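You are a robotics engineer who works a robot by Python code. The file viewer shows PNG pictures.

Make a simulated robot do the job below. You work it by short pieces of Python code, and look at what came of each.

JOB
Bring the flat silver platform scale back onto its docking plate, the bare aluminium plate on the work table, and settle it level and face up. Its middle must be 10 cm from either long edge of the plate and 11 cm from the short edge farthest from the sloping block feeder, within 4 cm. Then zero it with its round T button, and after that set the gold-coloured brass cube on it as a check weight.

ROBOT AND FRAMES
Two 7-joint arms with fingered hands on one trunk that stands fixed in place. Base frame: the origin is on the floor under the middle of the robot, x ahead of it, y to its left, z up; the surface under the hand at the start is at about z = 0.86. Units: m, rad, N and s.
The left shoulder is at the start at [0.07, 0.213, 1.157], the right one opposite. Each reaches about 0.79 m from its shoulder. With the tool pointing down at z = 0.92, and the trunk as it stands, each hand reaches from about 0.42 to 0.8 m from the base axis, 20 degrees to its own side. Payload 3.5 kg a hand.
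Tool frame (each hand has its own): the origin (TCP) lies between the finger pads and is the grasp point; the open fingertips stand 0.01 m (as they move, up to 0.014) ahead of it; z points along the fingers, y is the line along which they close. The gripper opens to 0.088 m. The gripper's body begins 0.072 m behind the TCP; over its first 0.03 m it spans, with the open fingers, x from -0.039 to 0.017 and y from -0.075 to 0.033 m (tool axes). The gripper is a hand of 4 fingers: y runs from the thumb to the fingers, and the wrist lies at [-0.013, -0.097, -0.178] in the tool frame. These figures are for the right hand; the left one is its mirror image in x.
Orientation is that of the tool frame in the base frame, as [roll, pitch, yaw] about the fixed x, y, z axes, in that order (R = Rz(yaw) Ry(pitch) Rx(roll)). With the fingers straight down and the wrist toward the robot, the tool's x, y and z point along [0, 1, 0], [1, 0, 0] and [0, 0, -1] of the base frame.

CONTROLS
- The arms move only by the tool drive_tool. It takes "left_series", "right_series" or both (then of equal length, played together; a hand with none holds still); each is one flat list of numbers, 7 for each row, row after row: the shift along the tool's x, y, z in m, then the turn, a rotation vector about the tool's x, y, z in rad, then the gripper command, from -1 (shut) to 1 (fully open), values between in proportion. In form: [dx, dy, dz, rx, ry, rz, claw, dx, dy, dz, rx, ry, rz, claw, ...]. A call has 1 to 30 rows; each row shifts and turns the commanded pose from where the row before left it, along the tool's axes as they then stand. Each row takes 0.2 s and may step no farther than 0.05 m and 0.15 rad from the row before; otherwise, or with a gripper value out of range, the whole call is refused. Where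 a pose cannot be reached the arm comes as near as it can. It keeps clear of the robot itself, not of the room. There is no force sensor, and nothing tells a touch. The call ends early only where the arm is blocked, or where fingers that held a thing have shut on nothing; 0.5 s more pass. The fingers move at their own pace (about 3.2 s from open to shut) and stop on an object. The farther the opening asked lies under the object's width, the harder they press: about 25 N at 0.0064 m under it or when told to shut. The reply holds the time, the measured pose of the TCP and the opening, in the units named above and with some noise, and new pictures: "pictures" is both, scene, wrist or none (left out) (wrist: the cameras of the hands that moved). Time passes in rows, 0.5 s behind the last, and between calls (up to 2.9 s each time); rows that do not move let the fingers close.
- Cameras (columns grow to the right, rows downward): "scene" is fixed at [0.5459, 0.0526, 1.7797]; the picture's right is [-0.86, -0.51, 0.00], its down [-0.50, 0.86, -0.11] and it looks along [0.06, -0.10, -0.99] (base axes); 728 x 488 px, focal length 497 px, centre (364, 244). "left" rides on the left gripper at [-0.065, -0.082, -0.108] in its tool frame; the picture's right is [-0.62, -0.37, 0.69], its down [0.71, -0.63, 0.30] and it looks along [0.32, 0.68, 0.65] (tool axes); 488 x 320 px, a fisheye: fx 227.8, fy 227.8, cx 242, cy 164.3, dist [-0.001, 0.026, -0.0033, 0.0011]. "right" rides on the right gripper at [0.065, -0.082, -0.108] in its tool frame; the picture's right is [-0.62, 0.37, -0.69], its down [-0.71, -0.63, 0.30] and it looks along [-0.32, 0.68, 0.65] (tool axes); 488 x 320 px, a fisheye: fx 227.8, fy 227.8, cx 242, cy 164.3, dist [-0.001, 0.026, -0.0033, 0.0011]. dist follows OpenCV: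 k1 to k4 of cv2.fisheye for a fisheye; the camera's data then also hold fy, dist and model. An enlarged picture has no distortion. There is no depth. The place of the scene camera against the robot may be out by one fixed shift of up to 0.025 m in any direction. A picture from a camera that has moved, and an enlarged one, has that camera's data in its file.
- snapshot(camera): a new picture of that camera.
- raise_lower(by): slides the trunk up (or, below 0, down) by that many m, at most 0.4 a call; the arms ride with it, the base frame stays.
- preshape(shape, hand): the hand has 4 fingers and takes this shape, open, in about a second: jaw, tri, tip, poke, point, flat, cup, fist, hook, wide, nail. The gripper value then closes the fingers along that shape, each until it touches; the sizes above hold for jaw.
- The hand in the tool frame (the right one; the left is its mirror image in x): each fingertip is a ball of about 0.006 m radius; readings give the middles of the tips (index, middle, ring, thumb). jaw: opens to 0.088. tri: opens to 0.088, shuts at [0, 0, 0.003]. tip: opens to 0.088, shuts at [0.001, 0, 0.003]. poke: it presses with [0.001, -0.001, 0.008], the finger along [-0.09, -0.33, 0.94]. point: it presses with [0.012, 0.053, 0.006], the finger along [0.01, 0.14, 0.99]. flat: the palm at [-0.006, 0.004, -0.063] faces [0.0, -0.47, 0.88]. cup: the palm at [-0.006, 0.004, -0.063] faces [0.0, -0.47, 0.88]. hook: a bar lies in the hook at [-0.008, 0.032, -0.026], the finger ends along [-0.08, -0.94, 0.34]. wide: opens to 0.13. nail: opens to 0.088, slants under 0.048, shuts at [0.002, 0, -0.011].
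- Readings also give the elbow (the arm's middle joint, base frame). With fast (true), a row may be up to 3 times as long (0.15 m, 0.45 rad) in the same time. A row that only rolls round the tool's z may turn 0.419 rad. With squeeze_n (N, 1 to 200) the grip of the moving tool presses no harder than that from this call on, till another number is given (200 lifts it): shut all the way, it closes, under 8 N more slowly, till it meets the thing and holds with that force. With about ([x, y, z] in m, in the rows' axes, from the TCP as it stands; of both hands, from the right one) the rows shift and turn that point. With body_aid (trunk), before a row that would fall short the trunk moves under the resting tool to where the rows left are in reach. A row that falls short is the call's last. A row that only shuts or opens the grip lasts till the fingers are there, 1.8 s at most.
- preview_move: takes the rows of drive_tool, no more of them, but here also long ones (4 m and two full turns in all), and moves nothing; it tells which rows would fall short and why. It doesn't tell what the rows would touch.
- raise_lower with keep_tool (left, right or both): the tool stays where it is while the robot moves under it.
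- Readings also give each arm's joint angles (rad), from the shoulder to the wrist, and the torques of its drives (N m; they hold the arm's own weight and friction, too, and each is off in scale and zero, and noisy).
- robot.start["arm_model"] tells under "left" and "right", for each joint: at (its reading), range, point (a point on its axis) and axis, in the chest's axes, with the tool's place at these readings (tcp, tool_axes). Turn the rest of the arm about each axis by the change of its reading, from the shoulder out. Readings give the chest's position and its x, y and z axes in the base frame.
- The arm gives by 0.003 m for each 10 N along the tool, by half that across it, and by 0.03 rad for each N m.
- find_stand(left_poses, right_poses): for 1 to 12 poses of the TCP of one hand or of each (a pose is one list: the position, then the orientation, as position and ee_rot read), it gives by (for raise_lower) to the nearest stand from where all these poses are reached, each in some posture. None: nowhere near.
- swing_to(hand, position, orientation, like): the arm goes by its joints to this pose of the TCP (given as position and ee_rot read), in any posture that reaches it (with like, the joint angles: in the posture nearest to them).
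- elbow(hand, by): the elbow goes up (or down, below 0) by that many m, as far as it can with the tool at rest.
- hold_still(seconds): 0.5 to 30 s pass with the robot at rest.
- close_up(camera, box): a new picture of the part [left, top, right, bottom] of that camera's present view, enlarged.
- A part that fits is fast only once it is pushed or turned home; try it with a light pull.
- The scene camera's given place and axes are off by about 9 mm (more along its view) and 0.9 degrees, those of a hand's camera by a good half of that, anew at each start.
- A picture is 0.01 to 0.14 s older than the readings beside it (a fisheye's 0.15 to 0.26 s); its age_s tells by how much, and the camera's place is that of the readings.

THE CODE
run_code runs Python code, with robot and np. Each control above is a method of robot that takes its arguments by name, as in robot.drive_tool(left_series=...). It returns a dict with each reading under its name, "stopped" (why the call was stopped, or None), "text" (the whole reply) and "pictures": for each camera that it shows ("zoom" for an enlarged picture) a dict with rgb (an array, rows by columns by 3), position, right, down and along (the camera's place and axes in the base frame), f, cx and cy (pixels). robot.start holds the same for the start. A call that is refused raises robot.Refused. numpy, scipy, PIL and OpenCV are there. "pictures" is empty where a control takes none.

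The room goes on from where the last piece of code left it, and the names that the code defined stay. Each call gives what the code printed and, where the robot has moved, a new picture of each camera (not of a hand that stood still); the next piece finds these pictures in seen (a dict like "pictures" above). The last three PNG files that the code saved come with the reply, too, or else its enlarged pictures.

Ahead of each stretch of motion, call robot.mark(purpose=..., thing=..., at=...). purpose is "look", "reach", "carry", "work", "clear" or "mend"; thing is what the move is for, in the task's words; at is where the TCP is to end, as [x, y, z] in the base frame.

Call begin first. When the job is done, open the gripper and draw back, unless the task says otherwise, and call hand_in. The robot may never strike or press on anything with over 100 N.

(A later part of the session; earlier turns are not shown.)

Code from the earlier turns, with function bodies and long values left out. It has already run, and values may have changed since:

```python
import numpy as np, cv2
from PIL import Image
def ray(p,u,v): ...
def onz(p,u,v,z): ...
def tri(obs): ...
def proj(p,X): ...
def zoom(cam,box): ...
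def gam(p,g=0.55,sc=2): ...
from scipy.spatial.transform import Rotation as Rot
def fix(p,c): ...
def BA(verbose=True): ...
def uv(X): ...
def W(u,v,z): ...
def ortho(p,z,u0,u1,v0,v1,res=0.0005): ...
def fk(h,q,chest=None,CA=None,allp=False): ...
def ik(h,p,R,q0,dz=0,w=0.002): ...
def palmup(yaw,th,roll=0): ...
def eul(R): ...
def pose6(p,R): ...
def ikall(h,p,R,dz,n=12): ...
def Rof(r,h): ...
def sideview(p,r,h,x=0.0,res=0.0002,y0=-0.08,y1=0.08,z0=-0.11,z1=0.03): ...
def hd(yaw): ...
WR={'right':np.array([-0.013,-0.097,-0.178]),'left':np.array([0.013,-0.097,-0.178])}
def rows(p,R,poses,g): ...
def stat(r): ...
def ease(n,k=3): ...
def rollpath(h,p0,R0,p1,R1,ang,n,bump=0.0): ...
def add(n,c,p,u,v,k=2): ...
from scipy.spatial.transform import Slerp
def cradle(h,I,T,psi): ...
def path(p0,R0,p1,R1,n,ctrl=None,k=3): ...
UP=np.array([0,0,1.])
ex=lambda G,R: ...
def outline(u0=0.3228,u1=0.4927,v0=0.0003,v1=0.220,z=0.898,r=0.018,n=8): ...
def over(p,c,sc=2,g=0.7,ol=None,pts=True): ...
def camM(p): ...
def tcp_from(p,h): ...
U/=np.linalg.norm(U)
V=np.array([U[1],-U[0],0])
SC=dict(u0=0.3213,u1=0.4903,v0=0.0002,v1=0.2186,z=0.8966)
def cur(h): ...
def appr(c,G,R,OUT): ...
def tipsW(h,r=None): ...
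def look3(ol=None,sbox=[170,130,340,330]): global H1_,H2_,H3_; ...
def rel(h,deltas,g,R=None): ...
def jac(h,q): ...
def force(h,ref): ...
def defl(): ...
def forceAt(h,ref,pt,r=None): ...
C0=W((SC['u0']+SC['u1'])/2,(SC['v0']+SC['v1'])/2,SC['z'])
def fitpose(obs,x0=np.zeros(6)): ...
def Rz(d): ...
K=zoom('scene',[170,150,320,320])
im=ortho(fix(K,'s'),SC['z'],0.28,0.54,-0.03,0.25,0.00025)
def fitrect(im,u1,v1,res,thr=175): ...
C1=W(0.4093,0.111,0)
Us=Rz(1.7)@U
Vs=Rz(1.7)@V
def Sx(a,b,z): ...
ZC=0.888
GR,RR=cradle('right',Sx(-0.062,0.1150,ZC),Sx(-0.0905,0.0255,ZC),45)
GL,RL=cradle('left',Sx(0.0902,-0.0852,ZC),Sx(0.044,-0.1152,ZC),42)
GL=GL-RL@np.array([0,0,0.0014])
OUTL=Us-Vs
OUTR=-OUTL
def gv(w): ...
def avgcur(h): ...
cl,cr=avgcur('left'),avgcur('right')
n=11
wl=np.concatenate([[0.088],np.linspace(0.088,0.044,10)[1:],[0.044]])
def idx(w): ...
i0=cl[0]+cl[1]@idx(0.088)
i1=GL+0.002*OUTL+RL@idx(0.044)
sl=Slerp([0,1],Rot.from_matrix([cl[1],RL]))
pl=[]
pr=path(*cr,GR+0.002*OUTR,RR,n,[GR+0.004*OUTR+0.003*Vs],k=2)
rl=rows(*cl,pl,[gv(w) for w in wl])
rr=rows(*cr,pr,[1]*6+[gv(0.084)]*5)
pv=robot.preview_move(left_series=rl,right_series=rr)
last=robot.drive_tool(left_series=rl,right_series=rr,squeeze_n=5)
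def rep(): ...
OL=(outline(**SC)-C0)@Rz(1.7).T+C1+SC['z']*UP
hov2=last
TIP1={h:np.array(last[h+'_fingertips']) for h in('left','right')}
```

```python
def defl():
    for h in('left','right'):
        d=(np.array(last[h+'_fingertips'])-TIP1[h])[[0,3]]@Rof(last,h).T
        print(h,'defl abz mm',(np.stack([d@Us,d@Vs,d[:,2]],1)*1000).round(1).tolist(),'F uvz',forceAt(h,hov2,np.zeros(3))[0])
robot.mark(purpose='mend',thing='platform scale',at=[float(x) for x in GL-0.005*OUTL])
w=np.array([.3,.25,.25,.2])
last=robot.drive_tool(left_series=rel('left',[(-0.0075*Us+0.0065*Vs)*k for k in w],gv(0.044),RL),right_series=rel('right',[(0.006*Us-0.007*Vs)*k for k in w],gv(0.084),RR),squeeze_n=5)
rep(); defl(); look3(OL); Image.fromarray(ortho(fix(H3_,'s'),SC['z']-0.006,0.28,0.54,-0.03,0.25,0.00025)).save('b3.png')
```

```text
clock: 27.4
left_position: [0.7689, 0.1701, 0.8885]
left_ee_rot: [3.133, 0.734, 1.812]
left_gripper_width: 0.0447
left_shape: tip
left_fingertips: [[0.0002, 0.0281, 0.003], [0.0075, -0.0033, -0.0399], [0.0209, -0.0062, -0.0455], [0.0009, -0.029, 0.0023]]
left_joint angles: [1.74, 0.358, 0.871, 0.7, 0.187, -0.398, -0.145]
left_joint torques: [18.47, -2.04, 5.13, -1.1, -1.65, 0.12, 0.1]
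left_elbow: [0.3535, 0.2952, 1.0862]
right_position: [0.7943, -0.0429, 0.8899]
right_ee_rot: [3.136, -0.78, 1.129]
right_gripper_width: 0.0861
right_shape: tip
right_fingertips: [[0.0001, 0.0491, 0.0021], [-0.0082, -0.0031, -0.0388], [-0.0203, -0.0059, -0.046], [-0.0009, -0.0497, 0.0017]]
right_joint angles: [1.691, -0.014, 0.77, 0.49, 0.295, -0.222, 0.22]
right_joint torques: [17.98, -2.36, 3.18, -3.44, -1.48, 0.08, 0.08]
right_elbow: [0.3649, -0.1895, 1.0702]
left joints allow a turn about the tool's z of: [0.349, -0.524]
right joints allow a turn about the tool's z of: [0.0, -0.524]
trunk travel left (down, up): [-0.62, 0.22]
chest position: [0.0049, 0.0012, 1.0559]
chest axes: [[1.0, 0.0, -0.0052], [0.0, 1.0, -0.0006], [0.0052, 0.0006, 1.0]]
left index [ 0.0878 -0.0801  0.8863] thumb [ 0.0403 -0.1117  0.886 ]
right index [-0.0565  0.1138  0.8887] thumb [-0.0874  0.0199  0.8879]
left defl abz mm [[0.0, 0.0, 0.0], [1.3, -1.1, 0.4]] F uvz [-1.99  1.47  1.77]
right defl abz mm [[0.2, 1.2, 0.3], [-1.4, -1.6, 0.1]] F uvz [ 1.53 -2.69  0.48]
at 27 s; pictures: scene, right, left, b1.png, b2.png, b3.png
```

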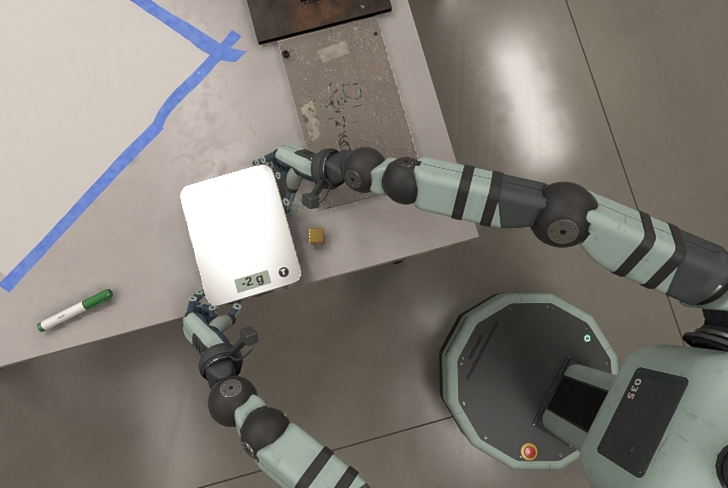

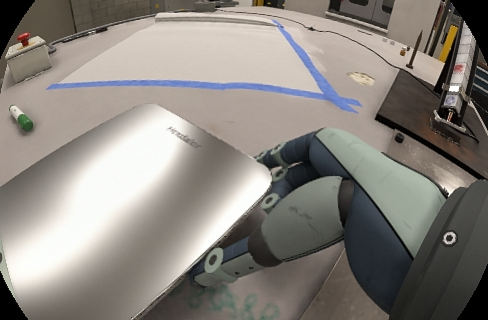

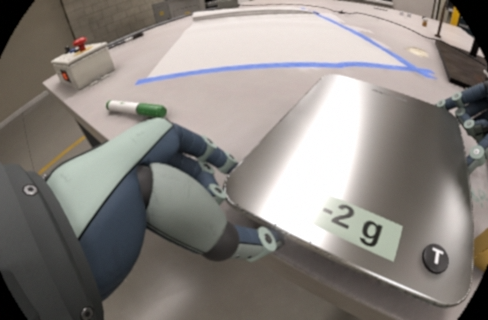

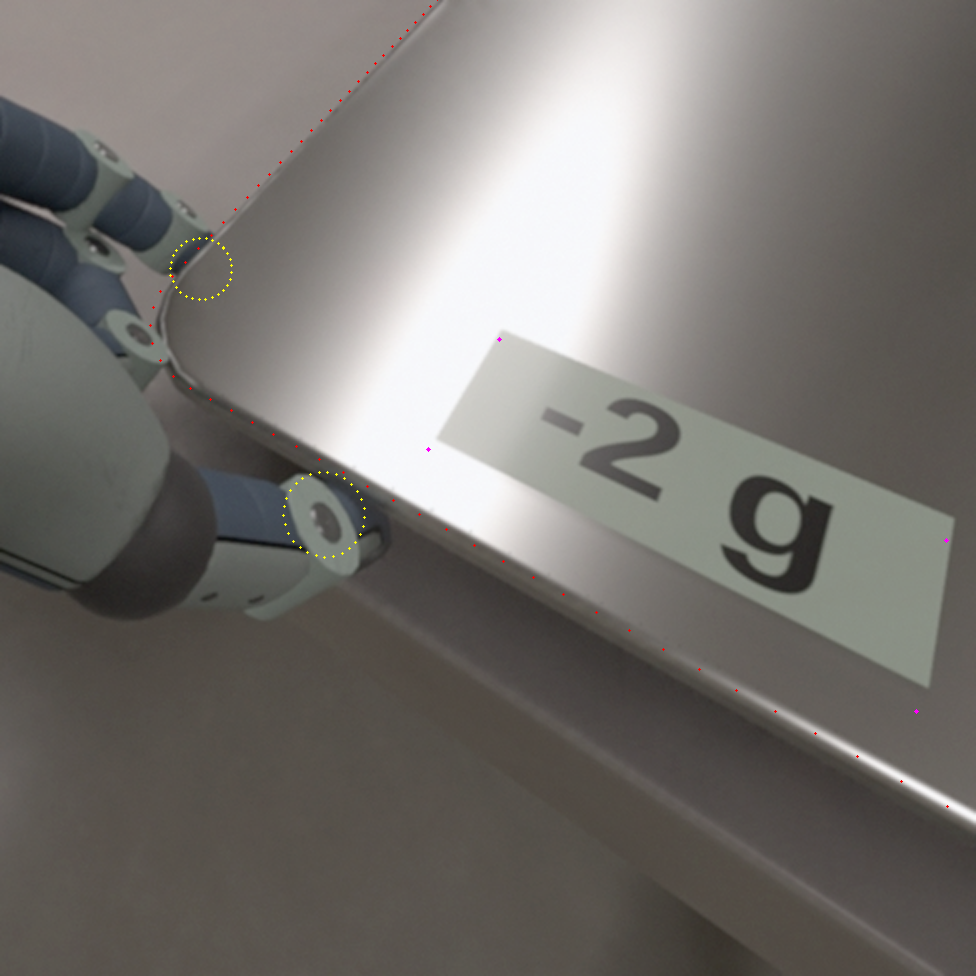

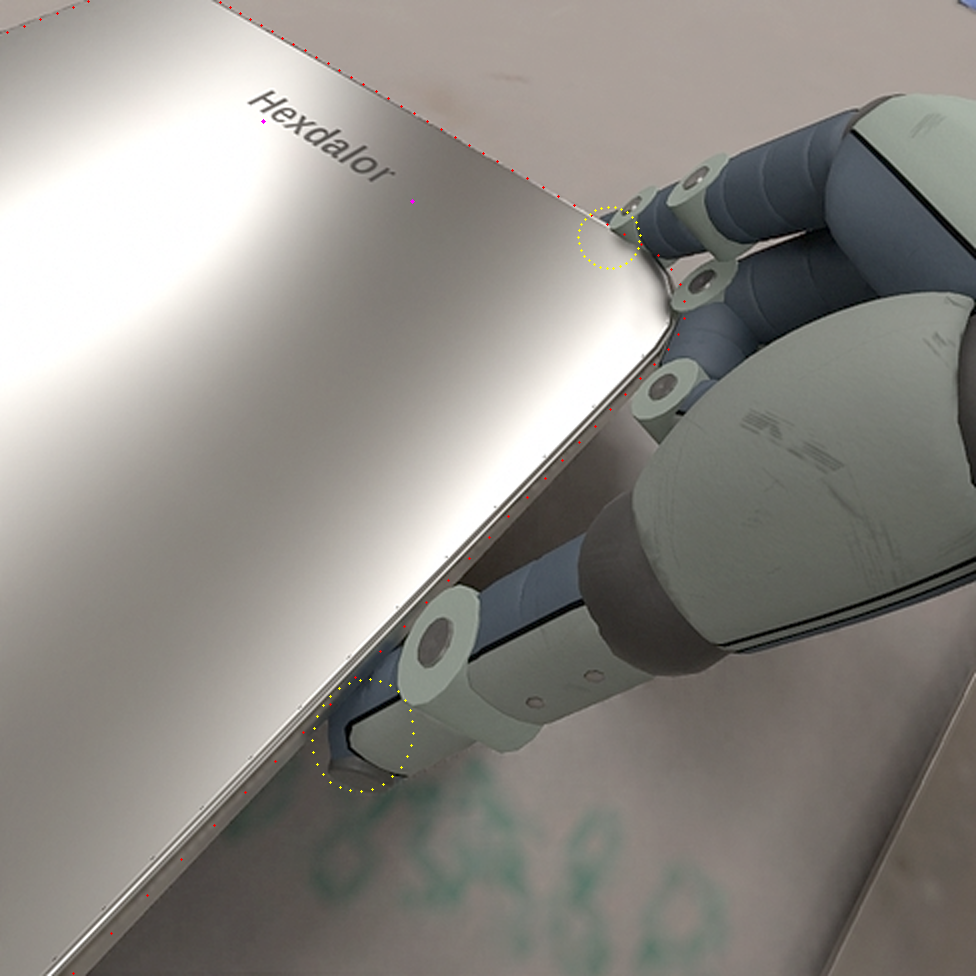

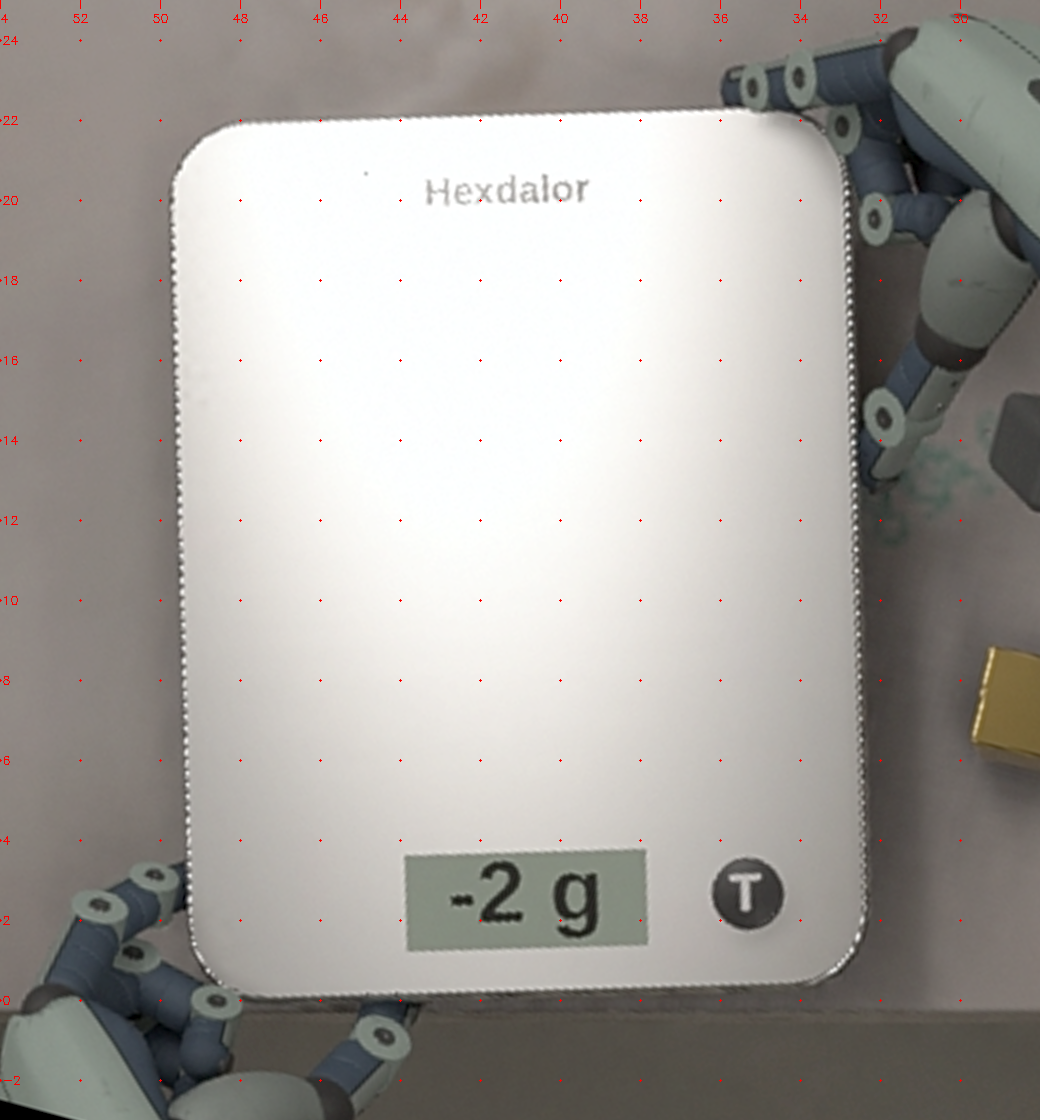

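```python
TGT=W((0.2618+0.0673)/2,0.1214+0.11,0); SHIFT=TGT-C1
robot.mark(purpose='carry',thing='platform scale',at=[float(x) for x in GR+SHIFT-0.02*UP])
dl=[-0.001*OUTL,-0.001*OUTL+0.001*UP,0.003*UP,0.004*UP,0.004*UP,0.003*UP]
dr=[-0.001*OUTR,-0.001*OUTR+0.001*UP,0.003*UP,0.004*UP,0.004*UP,0.003*UP]
last=robot.drive_tool(left_series=rel('left',dl,gv(0.044),RL),right_series=rel('right',dr,gv(0.084),RR))
rep(); defl(); look3(OL+0.015*UP)
```

```text
clock: 29.1
left_position: [0.7702, 0.1656, 0.9044]
left_ee_rot: [3.136, 0.736, 1.81]
left_gripper_width: 0.0429
left_shape: tip
left_fingertips: [[0.0003, 0.0291, 0.0045], [0.008, -0.0042, -0.0398], [0.0212, -0.0064, -0.0471], [0.0002, -0.0286, 0.0019]]
left_joint angles: [1.77, 0.353, 0.867, 0.709, 0.208, -0.408, -0.134]
left_joint torques: [17.9, -1.73, 4.52, -2.08, -1.4, 0.19, 0.04]
left_elbow: [0.352, 0.2947, 1.096]
right_position: [0.7953, -0.0393, 0.9031]
right_ee_rot: [3.132, -0.781, 1.136]
right_gripper_width: 0.0797
right_shape: tip
right_fingertips: [[0.0002, 0.0451, 0.0025], [-0.0077, -0.0035, -0.0408], [-0.0209, -0.0063, -0.0476], [-0.0023, -0.0475, 0.0025]]
right_joint angles: [1.716, -0.024, 0.77, 0.485, 0.311, -0.241, 0.225]
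right_joint torques: [18.82, -0.52, 2.34, -4.3, -0.97, 0.37, 0.1]
right_elbow: [0.3677, -0.1849, 1.079]
left joints allow a turn about the tool's z of: [0.524, -0.524]
right joints allow a turn about the tool's z of: [0.0, -0.524]
trunk travel left (down, up): [-0.62, 0.22]
chest position: [0.0048, 0.0013, 1.056]
chest axes: [[1.0, 0.0, -0.0051], [0.0, 1.0, -0.0007], [0.0051, 0.0007, 1.0]]
left index [ 0.0857 -0.0746  0.901 ] thumb [ 0.0381 -0.1074  0.9027]
right index [-0.0539  0.108   0.9018] thumb [-0.084   0.0205  0.8994]
left defl abz mm [[0.3, 1.3, -1.2], [1.5, -0.7, 1.1]] F uvz [-1.25  0.17  1.64]
right defl abz mm [[-0.7, -2.7, 0.1], [-1.1, 0.7, -1.4]] F uvz [-1.34 -1.2   1.42]
at 29 s; pictures: scene, right, left, b1.png, b2.png, b3.png
```

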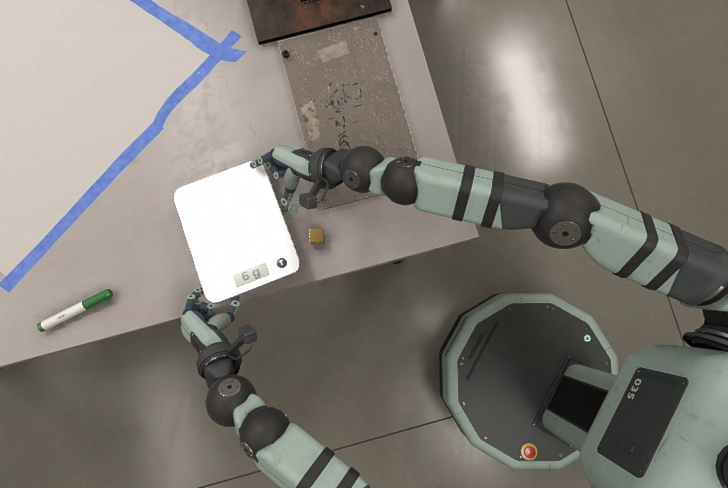

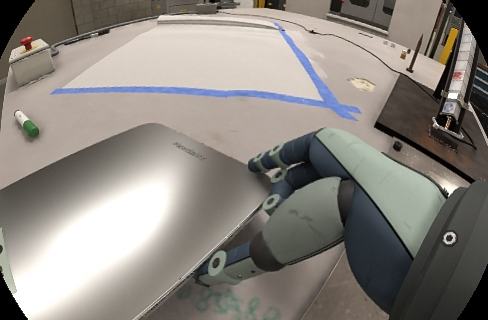

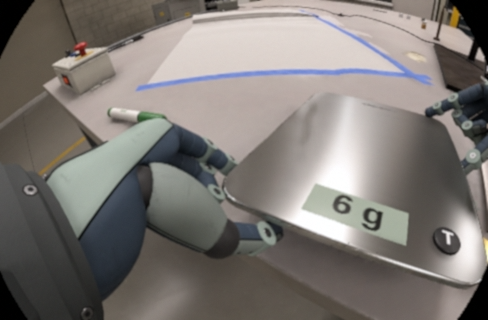

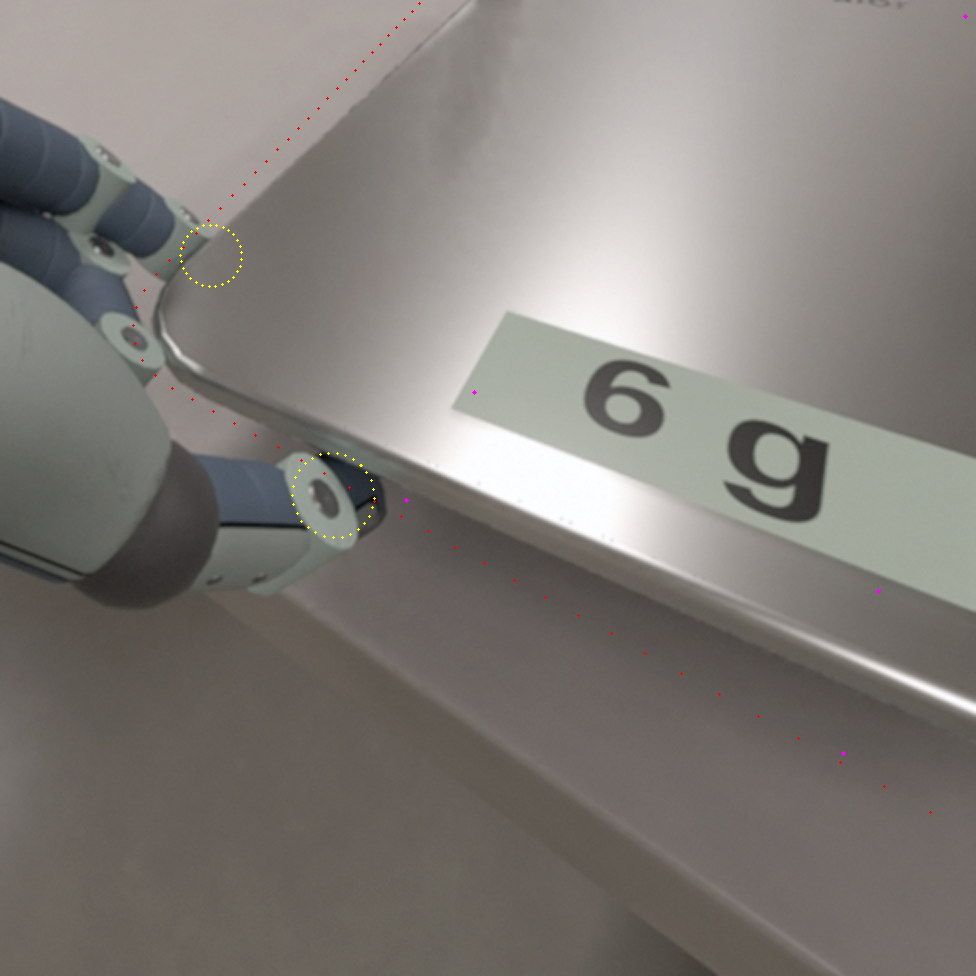

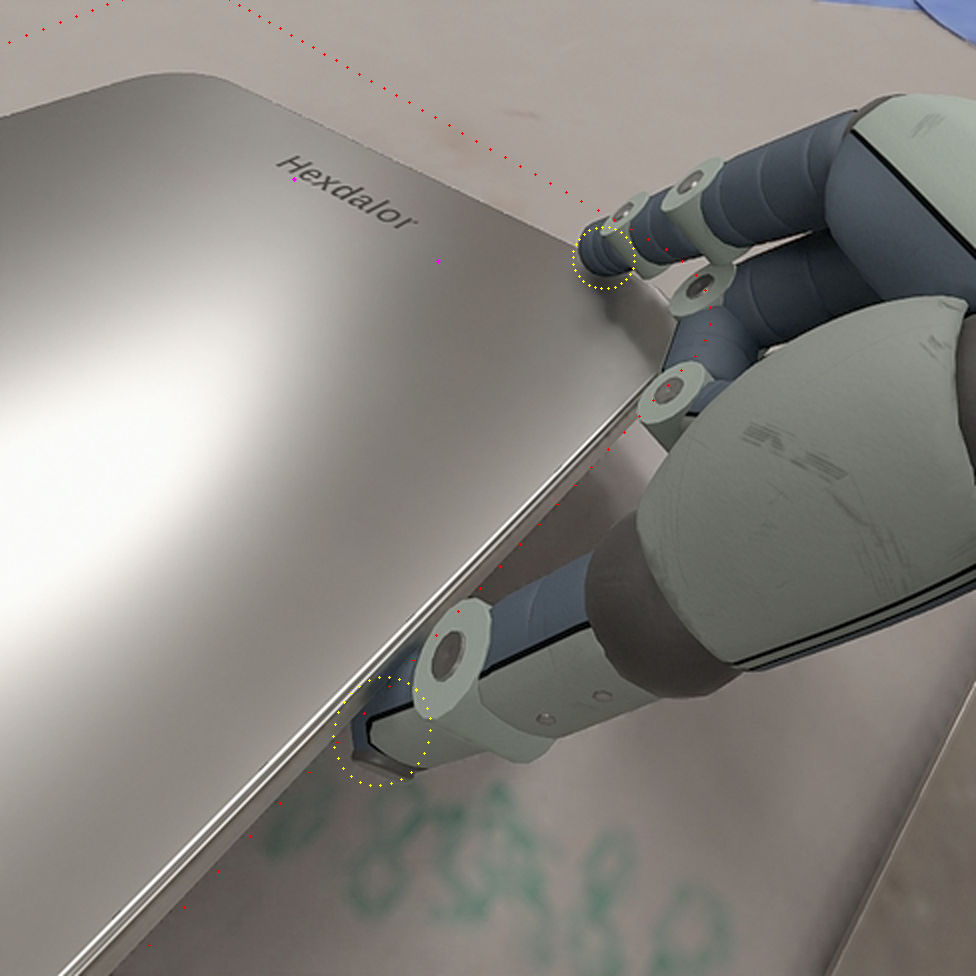

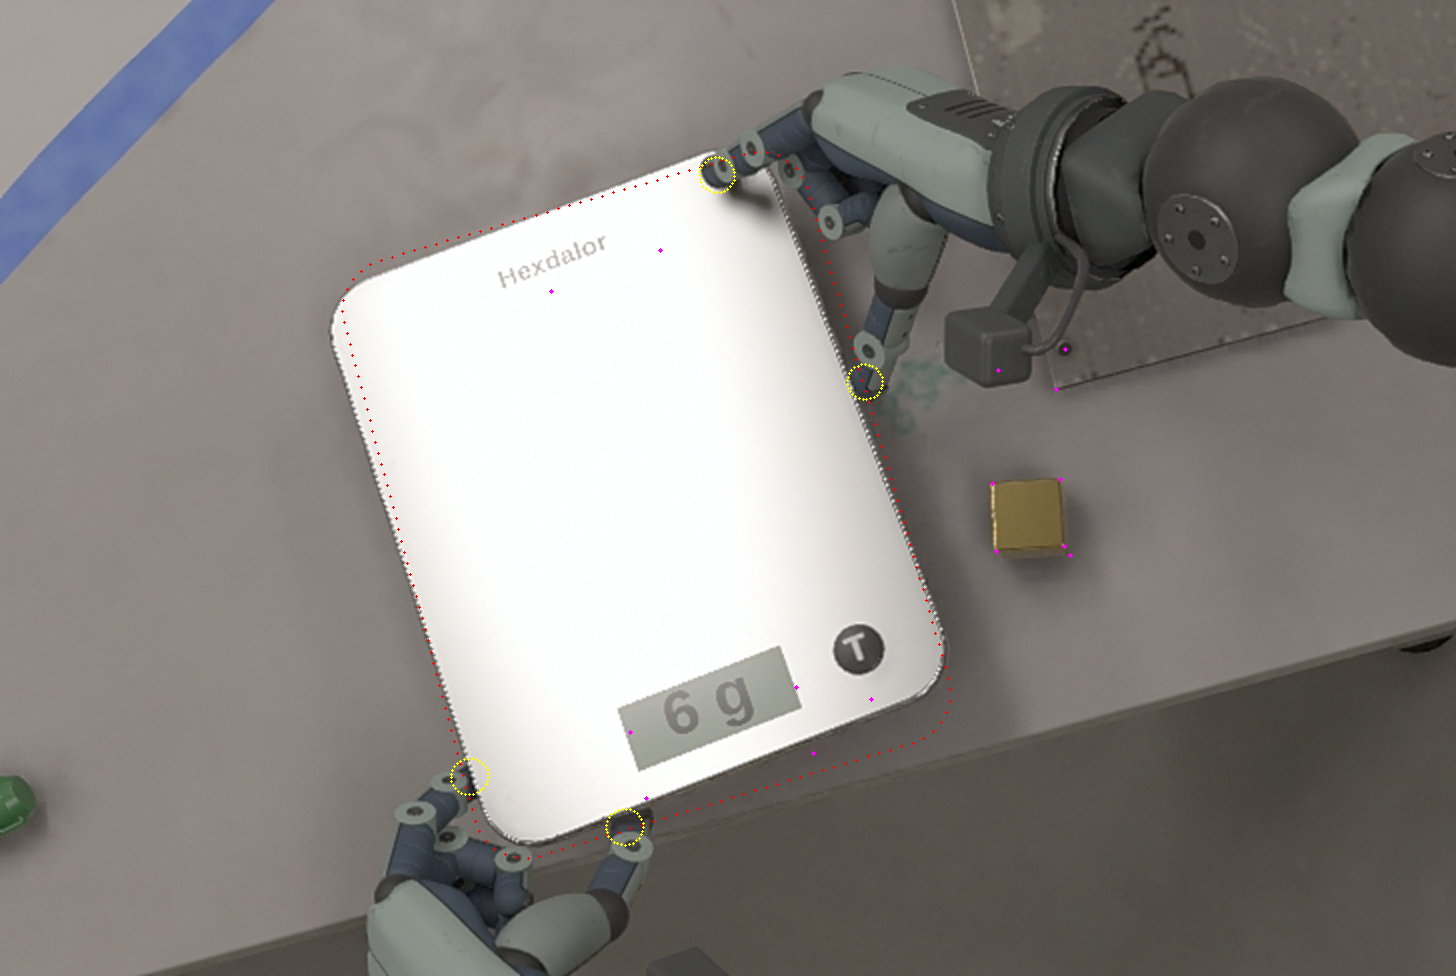

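```python
x=fitpose([('d1','l',H1_,507,311),('d4','l',H1_,451,408),('T','s',H3_,857,647),('d1','s',H3_,617,709),('d2','s',H3_,780,646),('d3','s',H3_,802,708),('d4','s',H3_,638,772),('H','s',H3_,503,288),('r','s',H3_,606,236),('H','r',H2_,277,169),('r','r',H2_,418,222)])
K1=zoom('left',[190,70,488,300]); K2=zoom('scene',[160,130,340,330]);K3=zoom('right',[130,110,330,310])
Image.fromarray(gam(K1,0.7,2)).save('b1.png');Image.fromarray(gam(K2,0.7,2)).save('b2.png');Image.fromarray(gam(K3,0.7,2)).save('b3.png')
```

```text
centre [0.4138 0.1193 0.9003] rot about U,V,Z deg [ 7.9202 -1.2378  6.2645] rms 1.540869463862016
at 29 s; pictures: b1.png, b2.png, b3.png
```

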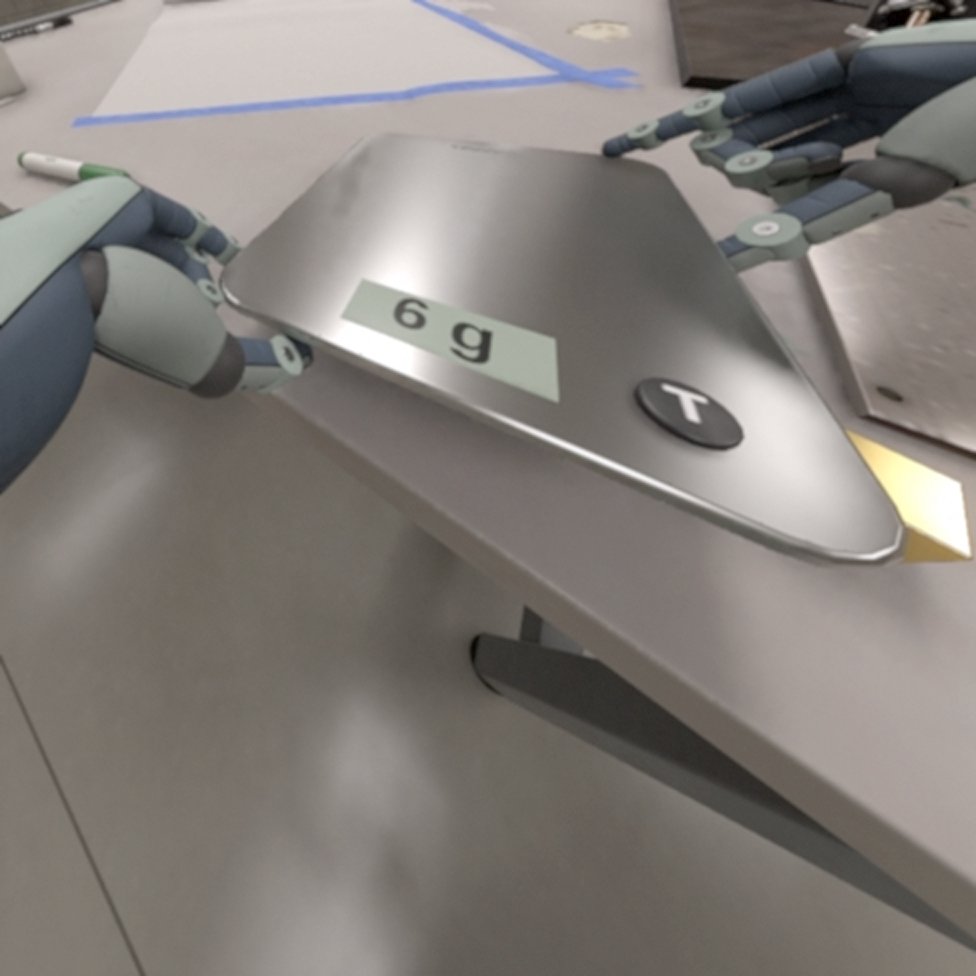

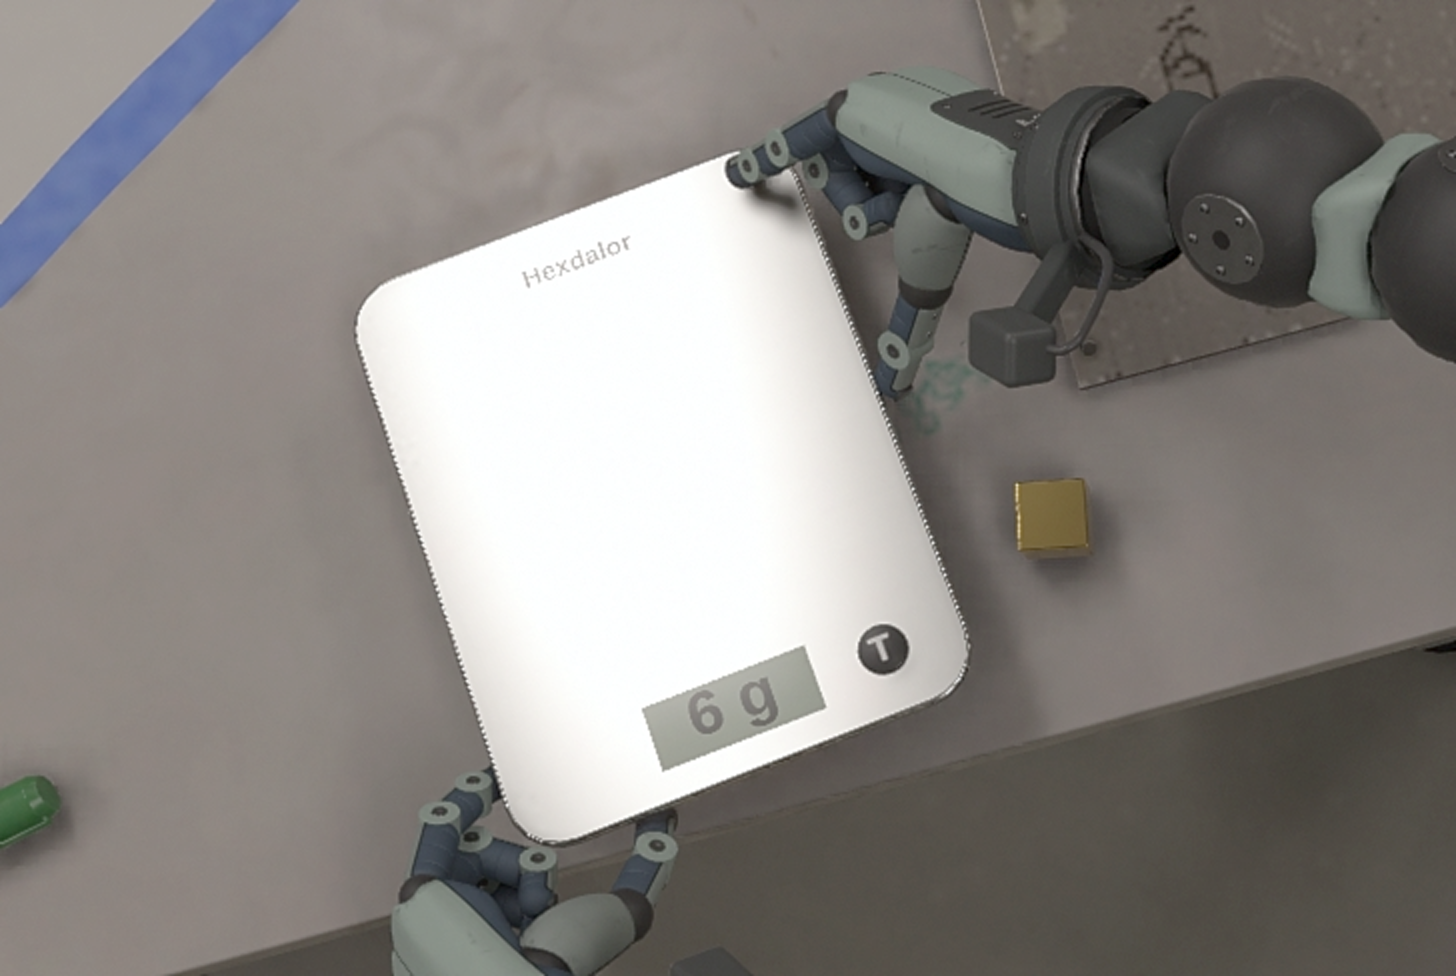

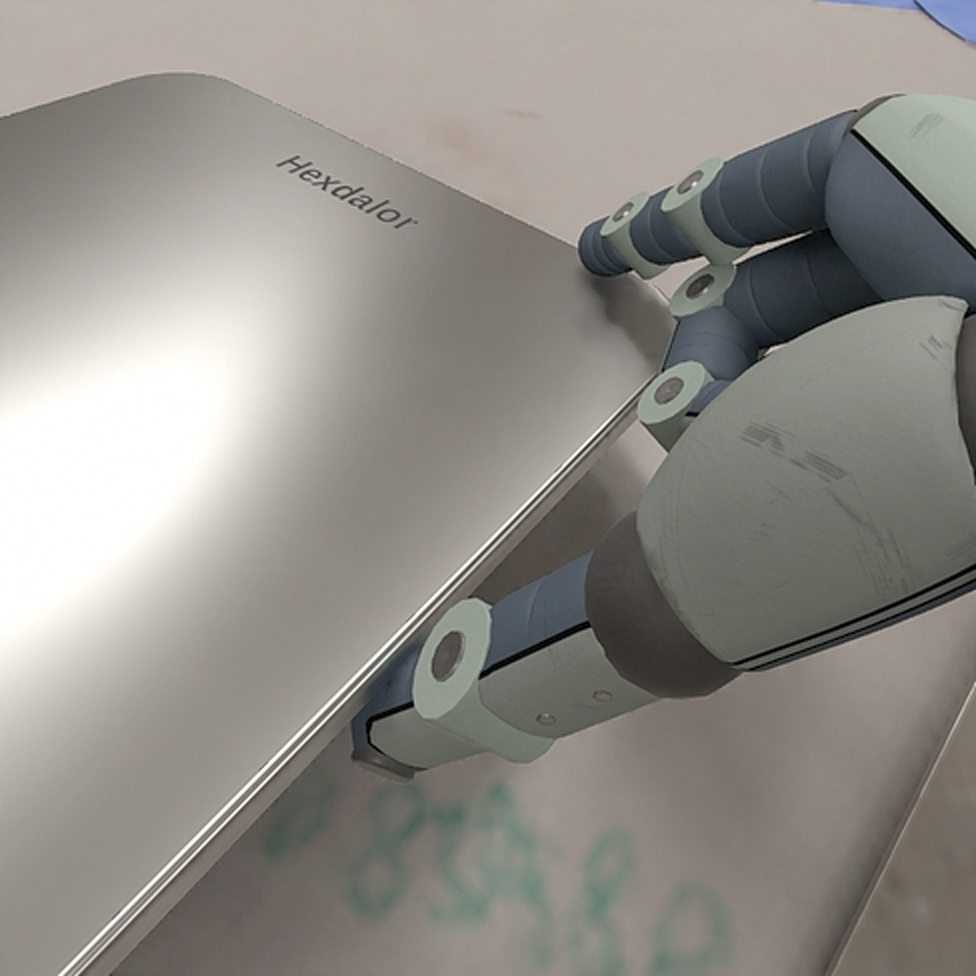

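```python
tl,Rl=tcp_from(H1_,'left')
for n,a,b in [('iDIP',(474,781),(188,215)),('iPIP',(439,812),(108,157)),('mPIP',(471,838),(101,249)),('mDIP',(538,859),(134,338)),('tIP',(657,847),(322,498)),('tMCP',(628,915),(140,530))]:
    X,e=tri([(fix(K2,'s'),a[0]/2,a[1]/2),(fix(H1_,'l'),b[0]/2,b[1]/2)]); print('L',n,Rl.T@(X-tl),np.round(e,4),X)
tr,Rr_=tcp_from(K3,'right')
for n,a,b in [('iTip',(742,172),(603,249)),('iDIP',(748,167),(623,212)),('iPIP',(778,148),(690,184)),('mPIP',(816,170),(700,287)),('mDIP',(855,222),(668,391)),('tIP',(894,351),(447,656)),('tMCP',(926,285),(625,600))]:
    X,e=tri([(fix(K2,'s'),a[0]/2,a[1]/2),(fix(K3,'r'),b[0]/2,b[1]/2)]); print('R',n,Rr_.T@(X-tr),np.round(e,4),X)
x=fitpose([('d1','l',K1,362,279),('d2','l',K1,556,338),('d3','l',K1,559,402),('d4','l',K1,341,317),('T','l',K1,690,406),('T','s',H3_,857,647),('d1','s',H3_,617,709),('d2','s',H3_,780,646),('d3','s',H3_,802,708),('d4','s',H3_,638,772),('H','s',H3_,503,288),('r','s',H3_,606,236),('H','r',H2_,277,169),('r','r',H2_,418,222)])
Rs=Rot.from_rotvec(x[3:]).as_matrix()
for a in(W(SC['u1'],0.03,SC['z']),W(0.445,0,SC['z']),W(0.345,SC['v1'],SC['z']),W(SC['u0'],0.12,SC['z'])): print(uv(Rs@(a-C0)+C0+x[:3]),Rs@(a-C0)+C0+x[:3])
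for h in('left','right'): print(tipsW(h)[[0,3]])
```

```text
L iDIP [-0.0052  0.0344 -0.0048] [0.0002 0.0002] [0.8009 0.1731 0.9111]
L iPIP [-0.0082  0.0369 -0.026 ] [0.0003 0.0003] [0.8003 0.1854 0.9288]
L mPIP [ 0.0048  0.0277 -0.0213] [0.0002 0.0002] [0.7899 0.1894 0.9166]
L mDIP [ 0.003   0.0027 -0.024 ] [0.0001 0.0001] [0.7655 0.1838 0.9197]
L tIP [-0.0085 -0.0346 -0.0147] [0.0005 0.0005] [0.7329 0.1605 0.9204]
L tMCP [-0.0008 -0.0358 -0.0405] [0.0002 0.0002] [0.726  0.1826 0.9342]
R iTip [0.0013 0.0446 0.0006] [0.0005 0.0005] [ 0.8359 -0.0569  0.905 ]
R iDIP [ 0.0095  0.0396 -0.0127] [0. 0.] [ 0.8299 -0.0579  0.9202]
R iPIP [ 0.0118  0.0337 -0.0322] [0.0004 0.0004] [ 0.8194 -0.0663  0.9356]
R mPIP [-0.0011  0.0238 -0.0283] [0.0005 0.0005] [ 0.8077 -0.0679  0.9238]
R mDIP [ 0.0001 -0.0004 -0.0311] [0.0004 0.0004] [ 0.7854 -0.0585  0.9264]
R tIP [ 0.0079 -0.0446 -0.0197] [0.0009 0.0009] [ 0.7512 -0.0274  0.9236]
R tMCP [ 0.0072 -0.038  -0.0467] [0.0021 0.0021] [ 0.7488 -0.0477  0.9424]
centre [0.4117 0.1176 0.904 ] rot about U,V,Z deg [ 8.2601 -3.1439  6.3279] rms 2.1446597599232735
[0.4871 0.0299 0.9117] [0.7924 0.1687 0.9117]
[0.439  0.0055 0.9182] [0.7411 0.1518 0.9182]
[0.3629 0.2319 0.8909] [ 0.8479 -0.0618  0.8909]
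[0.3289 0.1376 0.9064] [ 0.7571 -0.0194  0.9064]
[[0.7991 0.1699 0.901 ]
 [0.7427 0.1576 0.9027]]
[[ 0.8369 -0.0569  0.9018]
 [ 0.7524 -0.0189  0.8994]]
at 29 s; pictures: none, as the robot has not moved
```

```python
def Rhand(h,yaw,psi,pitch=0):
    yaw,pitch=np.radians([yaw,pitch]); y=np.array([np.cos(yaw)*np.cos(pitch),np.sin(yaw)*np.cos(pitch),np.sin(pitch)])
    z=np.array([np.cos(yaw)*np.sin(pitch),np.sin(yaw)*np.sin(pitch),-np.cos(pitch)])
    return np.stack([np.cross(y,z),y,z],1)@Rot.from_rotvec([0,(1 if h=='right' else -1)*np.radians(psi),0]).as_matrix()
C1=W(0.4127,0.118,0); Us=Rz(6.3)@U; Vs=Rz(6.3)@V
cr=avgcur('right'); IR=np.array([0,0.0479,0.0024]); i0=cr[0]+cr[1]@IR
print('index now',(i0-C1)@Us,(i0-C1)@Vs,i0[2])
R1=Rhand('right',-21,49,12); i1=Sx(-0.064,0.119,0.909)
sl=Slerp([0,1],Rot.from_matrix([cr[1],R1])); pr=[]
for tr_,tp,tz in[(.15,0,.25),(.4,0.02,.6),(.65,.1,.9),(.85,.3,1),(1,.6,1),(1,.85,1),(1,1,1)]:
    R=sl(tr_).as_matrix(); ip=i0+(i1-i0)*[tp,tp,tz]; pr.append((ip-R@IR,R)); th=ip+R@[0,-0.096,0]
    print('thumb',round((th-C1)@Us,4),round(th[2],4))
for dz in(0,-0.018):
    w=pr[-1][0]+dz*UP+R1@WR['right']; print(np.linalg.norm(w-[.072,-.212,1.056]))
rr=rows(*cr,pr,gv(0.084)); rl=rel('left',[-k*UP for k in(.002,.003,.003,.003,.002,.001,0)],gv(0.044),RL)
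print(robot.preview_move(right_series=rows(*cr,pr+[(pr[-1][0]-0.018*UP,R1)],gv(0.084)))['text'])
```

```text
index now -0.06451512816922439 0.09865749897015418 0.9022426074608174
thumb -0.0876 0.9005
thumb -0.0894 0.898
thumb -0.0909 0.8952
thumb -0.0919 0.892
thumb -0.0926 0.889
thumb -0.0924 0.889
thumb -0.0923 0.889
0.586212889382053
0.5886628788376549
every row is in reach
right fingertips at the last pose, as now bent (base frame): [[0.853, -0.069, 0.89], [0.79, -0.086, 0.903], [0.784, -0.098, 0.897], [0.767, -0.037, 0.871]]
at 29 s; pictures: scene
```

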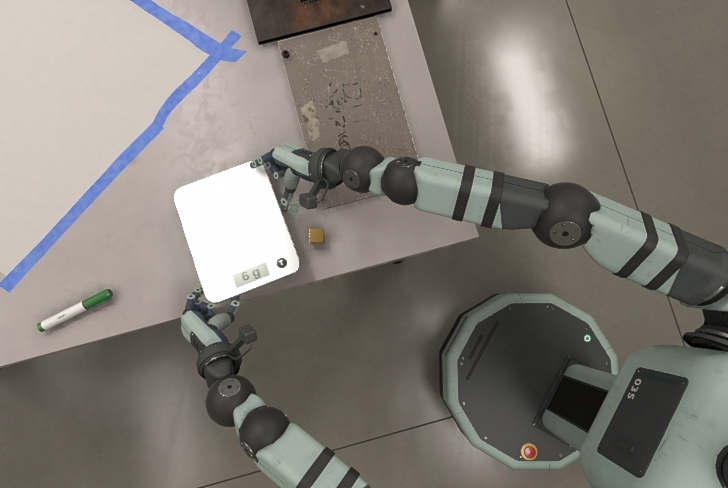

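```python
robot.mark(purpose='mend',thing='platform scale',at=[float(x) for x in pr[-1][0]])
last=robot.drive_tool(left_series=rl,right_series=rr,squeeze_n=2)
rep()
OL=(outline(**SC)-C0)@Rz(6.3).T+C1+SC['z']*UP
look3(OL,[160,130,340,330]); im=ortho(fix(H3_,'s'),SC['z'],0.28,0.54,-0.03,0.26,0.00025); Image.fromarray(im).save('b3.png')
print(fitrect(im,0.54,0.26,0.00025,145))
```

```text
clock: 31.6
left_position: [0.7691, 0.1658, 0.8899]
left_ee_rot: [3.136, 0.736, 1.81]
left_gripper_width: 0.0439
left_shape: tip
left_fingertips: [[0.0006, 0.0284, 0.0026], [0.0084, -0.0034, -0.0401], [0.0212, -0.0064, -0.0471], [0.0001, -0.0296, 0.002]]
left_joint angles: [1.74, 0.349, 0.867, 0.695, 0.187, -0.4, -0.138]
left_joint torques: [18.05, -0.89, 4.45, -1.96, -1.31, 0.35, 0.06]
left_elbow: [0.3541, 0.2911, 1.0837]
right_position: [0.8099, -0.0553, 0.9012]
right_ee_rot: [2.829, -0.835, 1.436]
right_gripper_width: 0.0825
right_shape: tip
right_fingertips: [[0.0002, 0.0451, 0.0025], [-0.0083, -0.0032, -0.0391], [-0.0209, -0.0062, -0.0475], [-0.0002, -0.0495, 0.0016]]
right_joint angles: [1.656, 0.072, 0.756, 0.55, 0.044, -0.077, 0.113]
right_joint torques: [17.55, -0.9, 2.51, -4.52, -1.04, 0.4, 0.06]
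right_elbow: [0.3666, -0.2154, 1.0593]
left joints allow a turn about the tool's z of: [0.349, -0.524]
right joints allow a turn about the tool's z of: [0.349, -0.175]
trunk travel left (down, up): [-0.62, 0.22]
chest position: [0.0047, 0.0013, 1.0559]
chest axes: [[1.0, 0.0, -0.0049], [0.0, 1.0, -0.0006], [0.0049, 0.0006, 1.0]]
left index [ 0.0886 -0.0775  0.8877] thumb [ 0.0426 -0.1128  0.8882]
right index [-0.0654  0.1158  0.9091] thumb [-0.0939  0.0277  0.8898]
(0.4134266052246094, 0.12194769287109375, 0.21816488647460938, 0.16769064331054687, 82.43160247802734)
at 32 s; pictures: scene, right, left, b1.png, b2.png, b3.png
```

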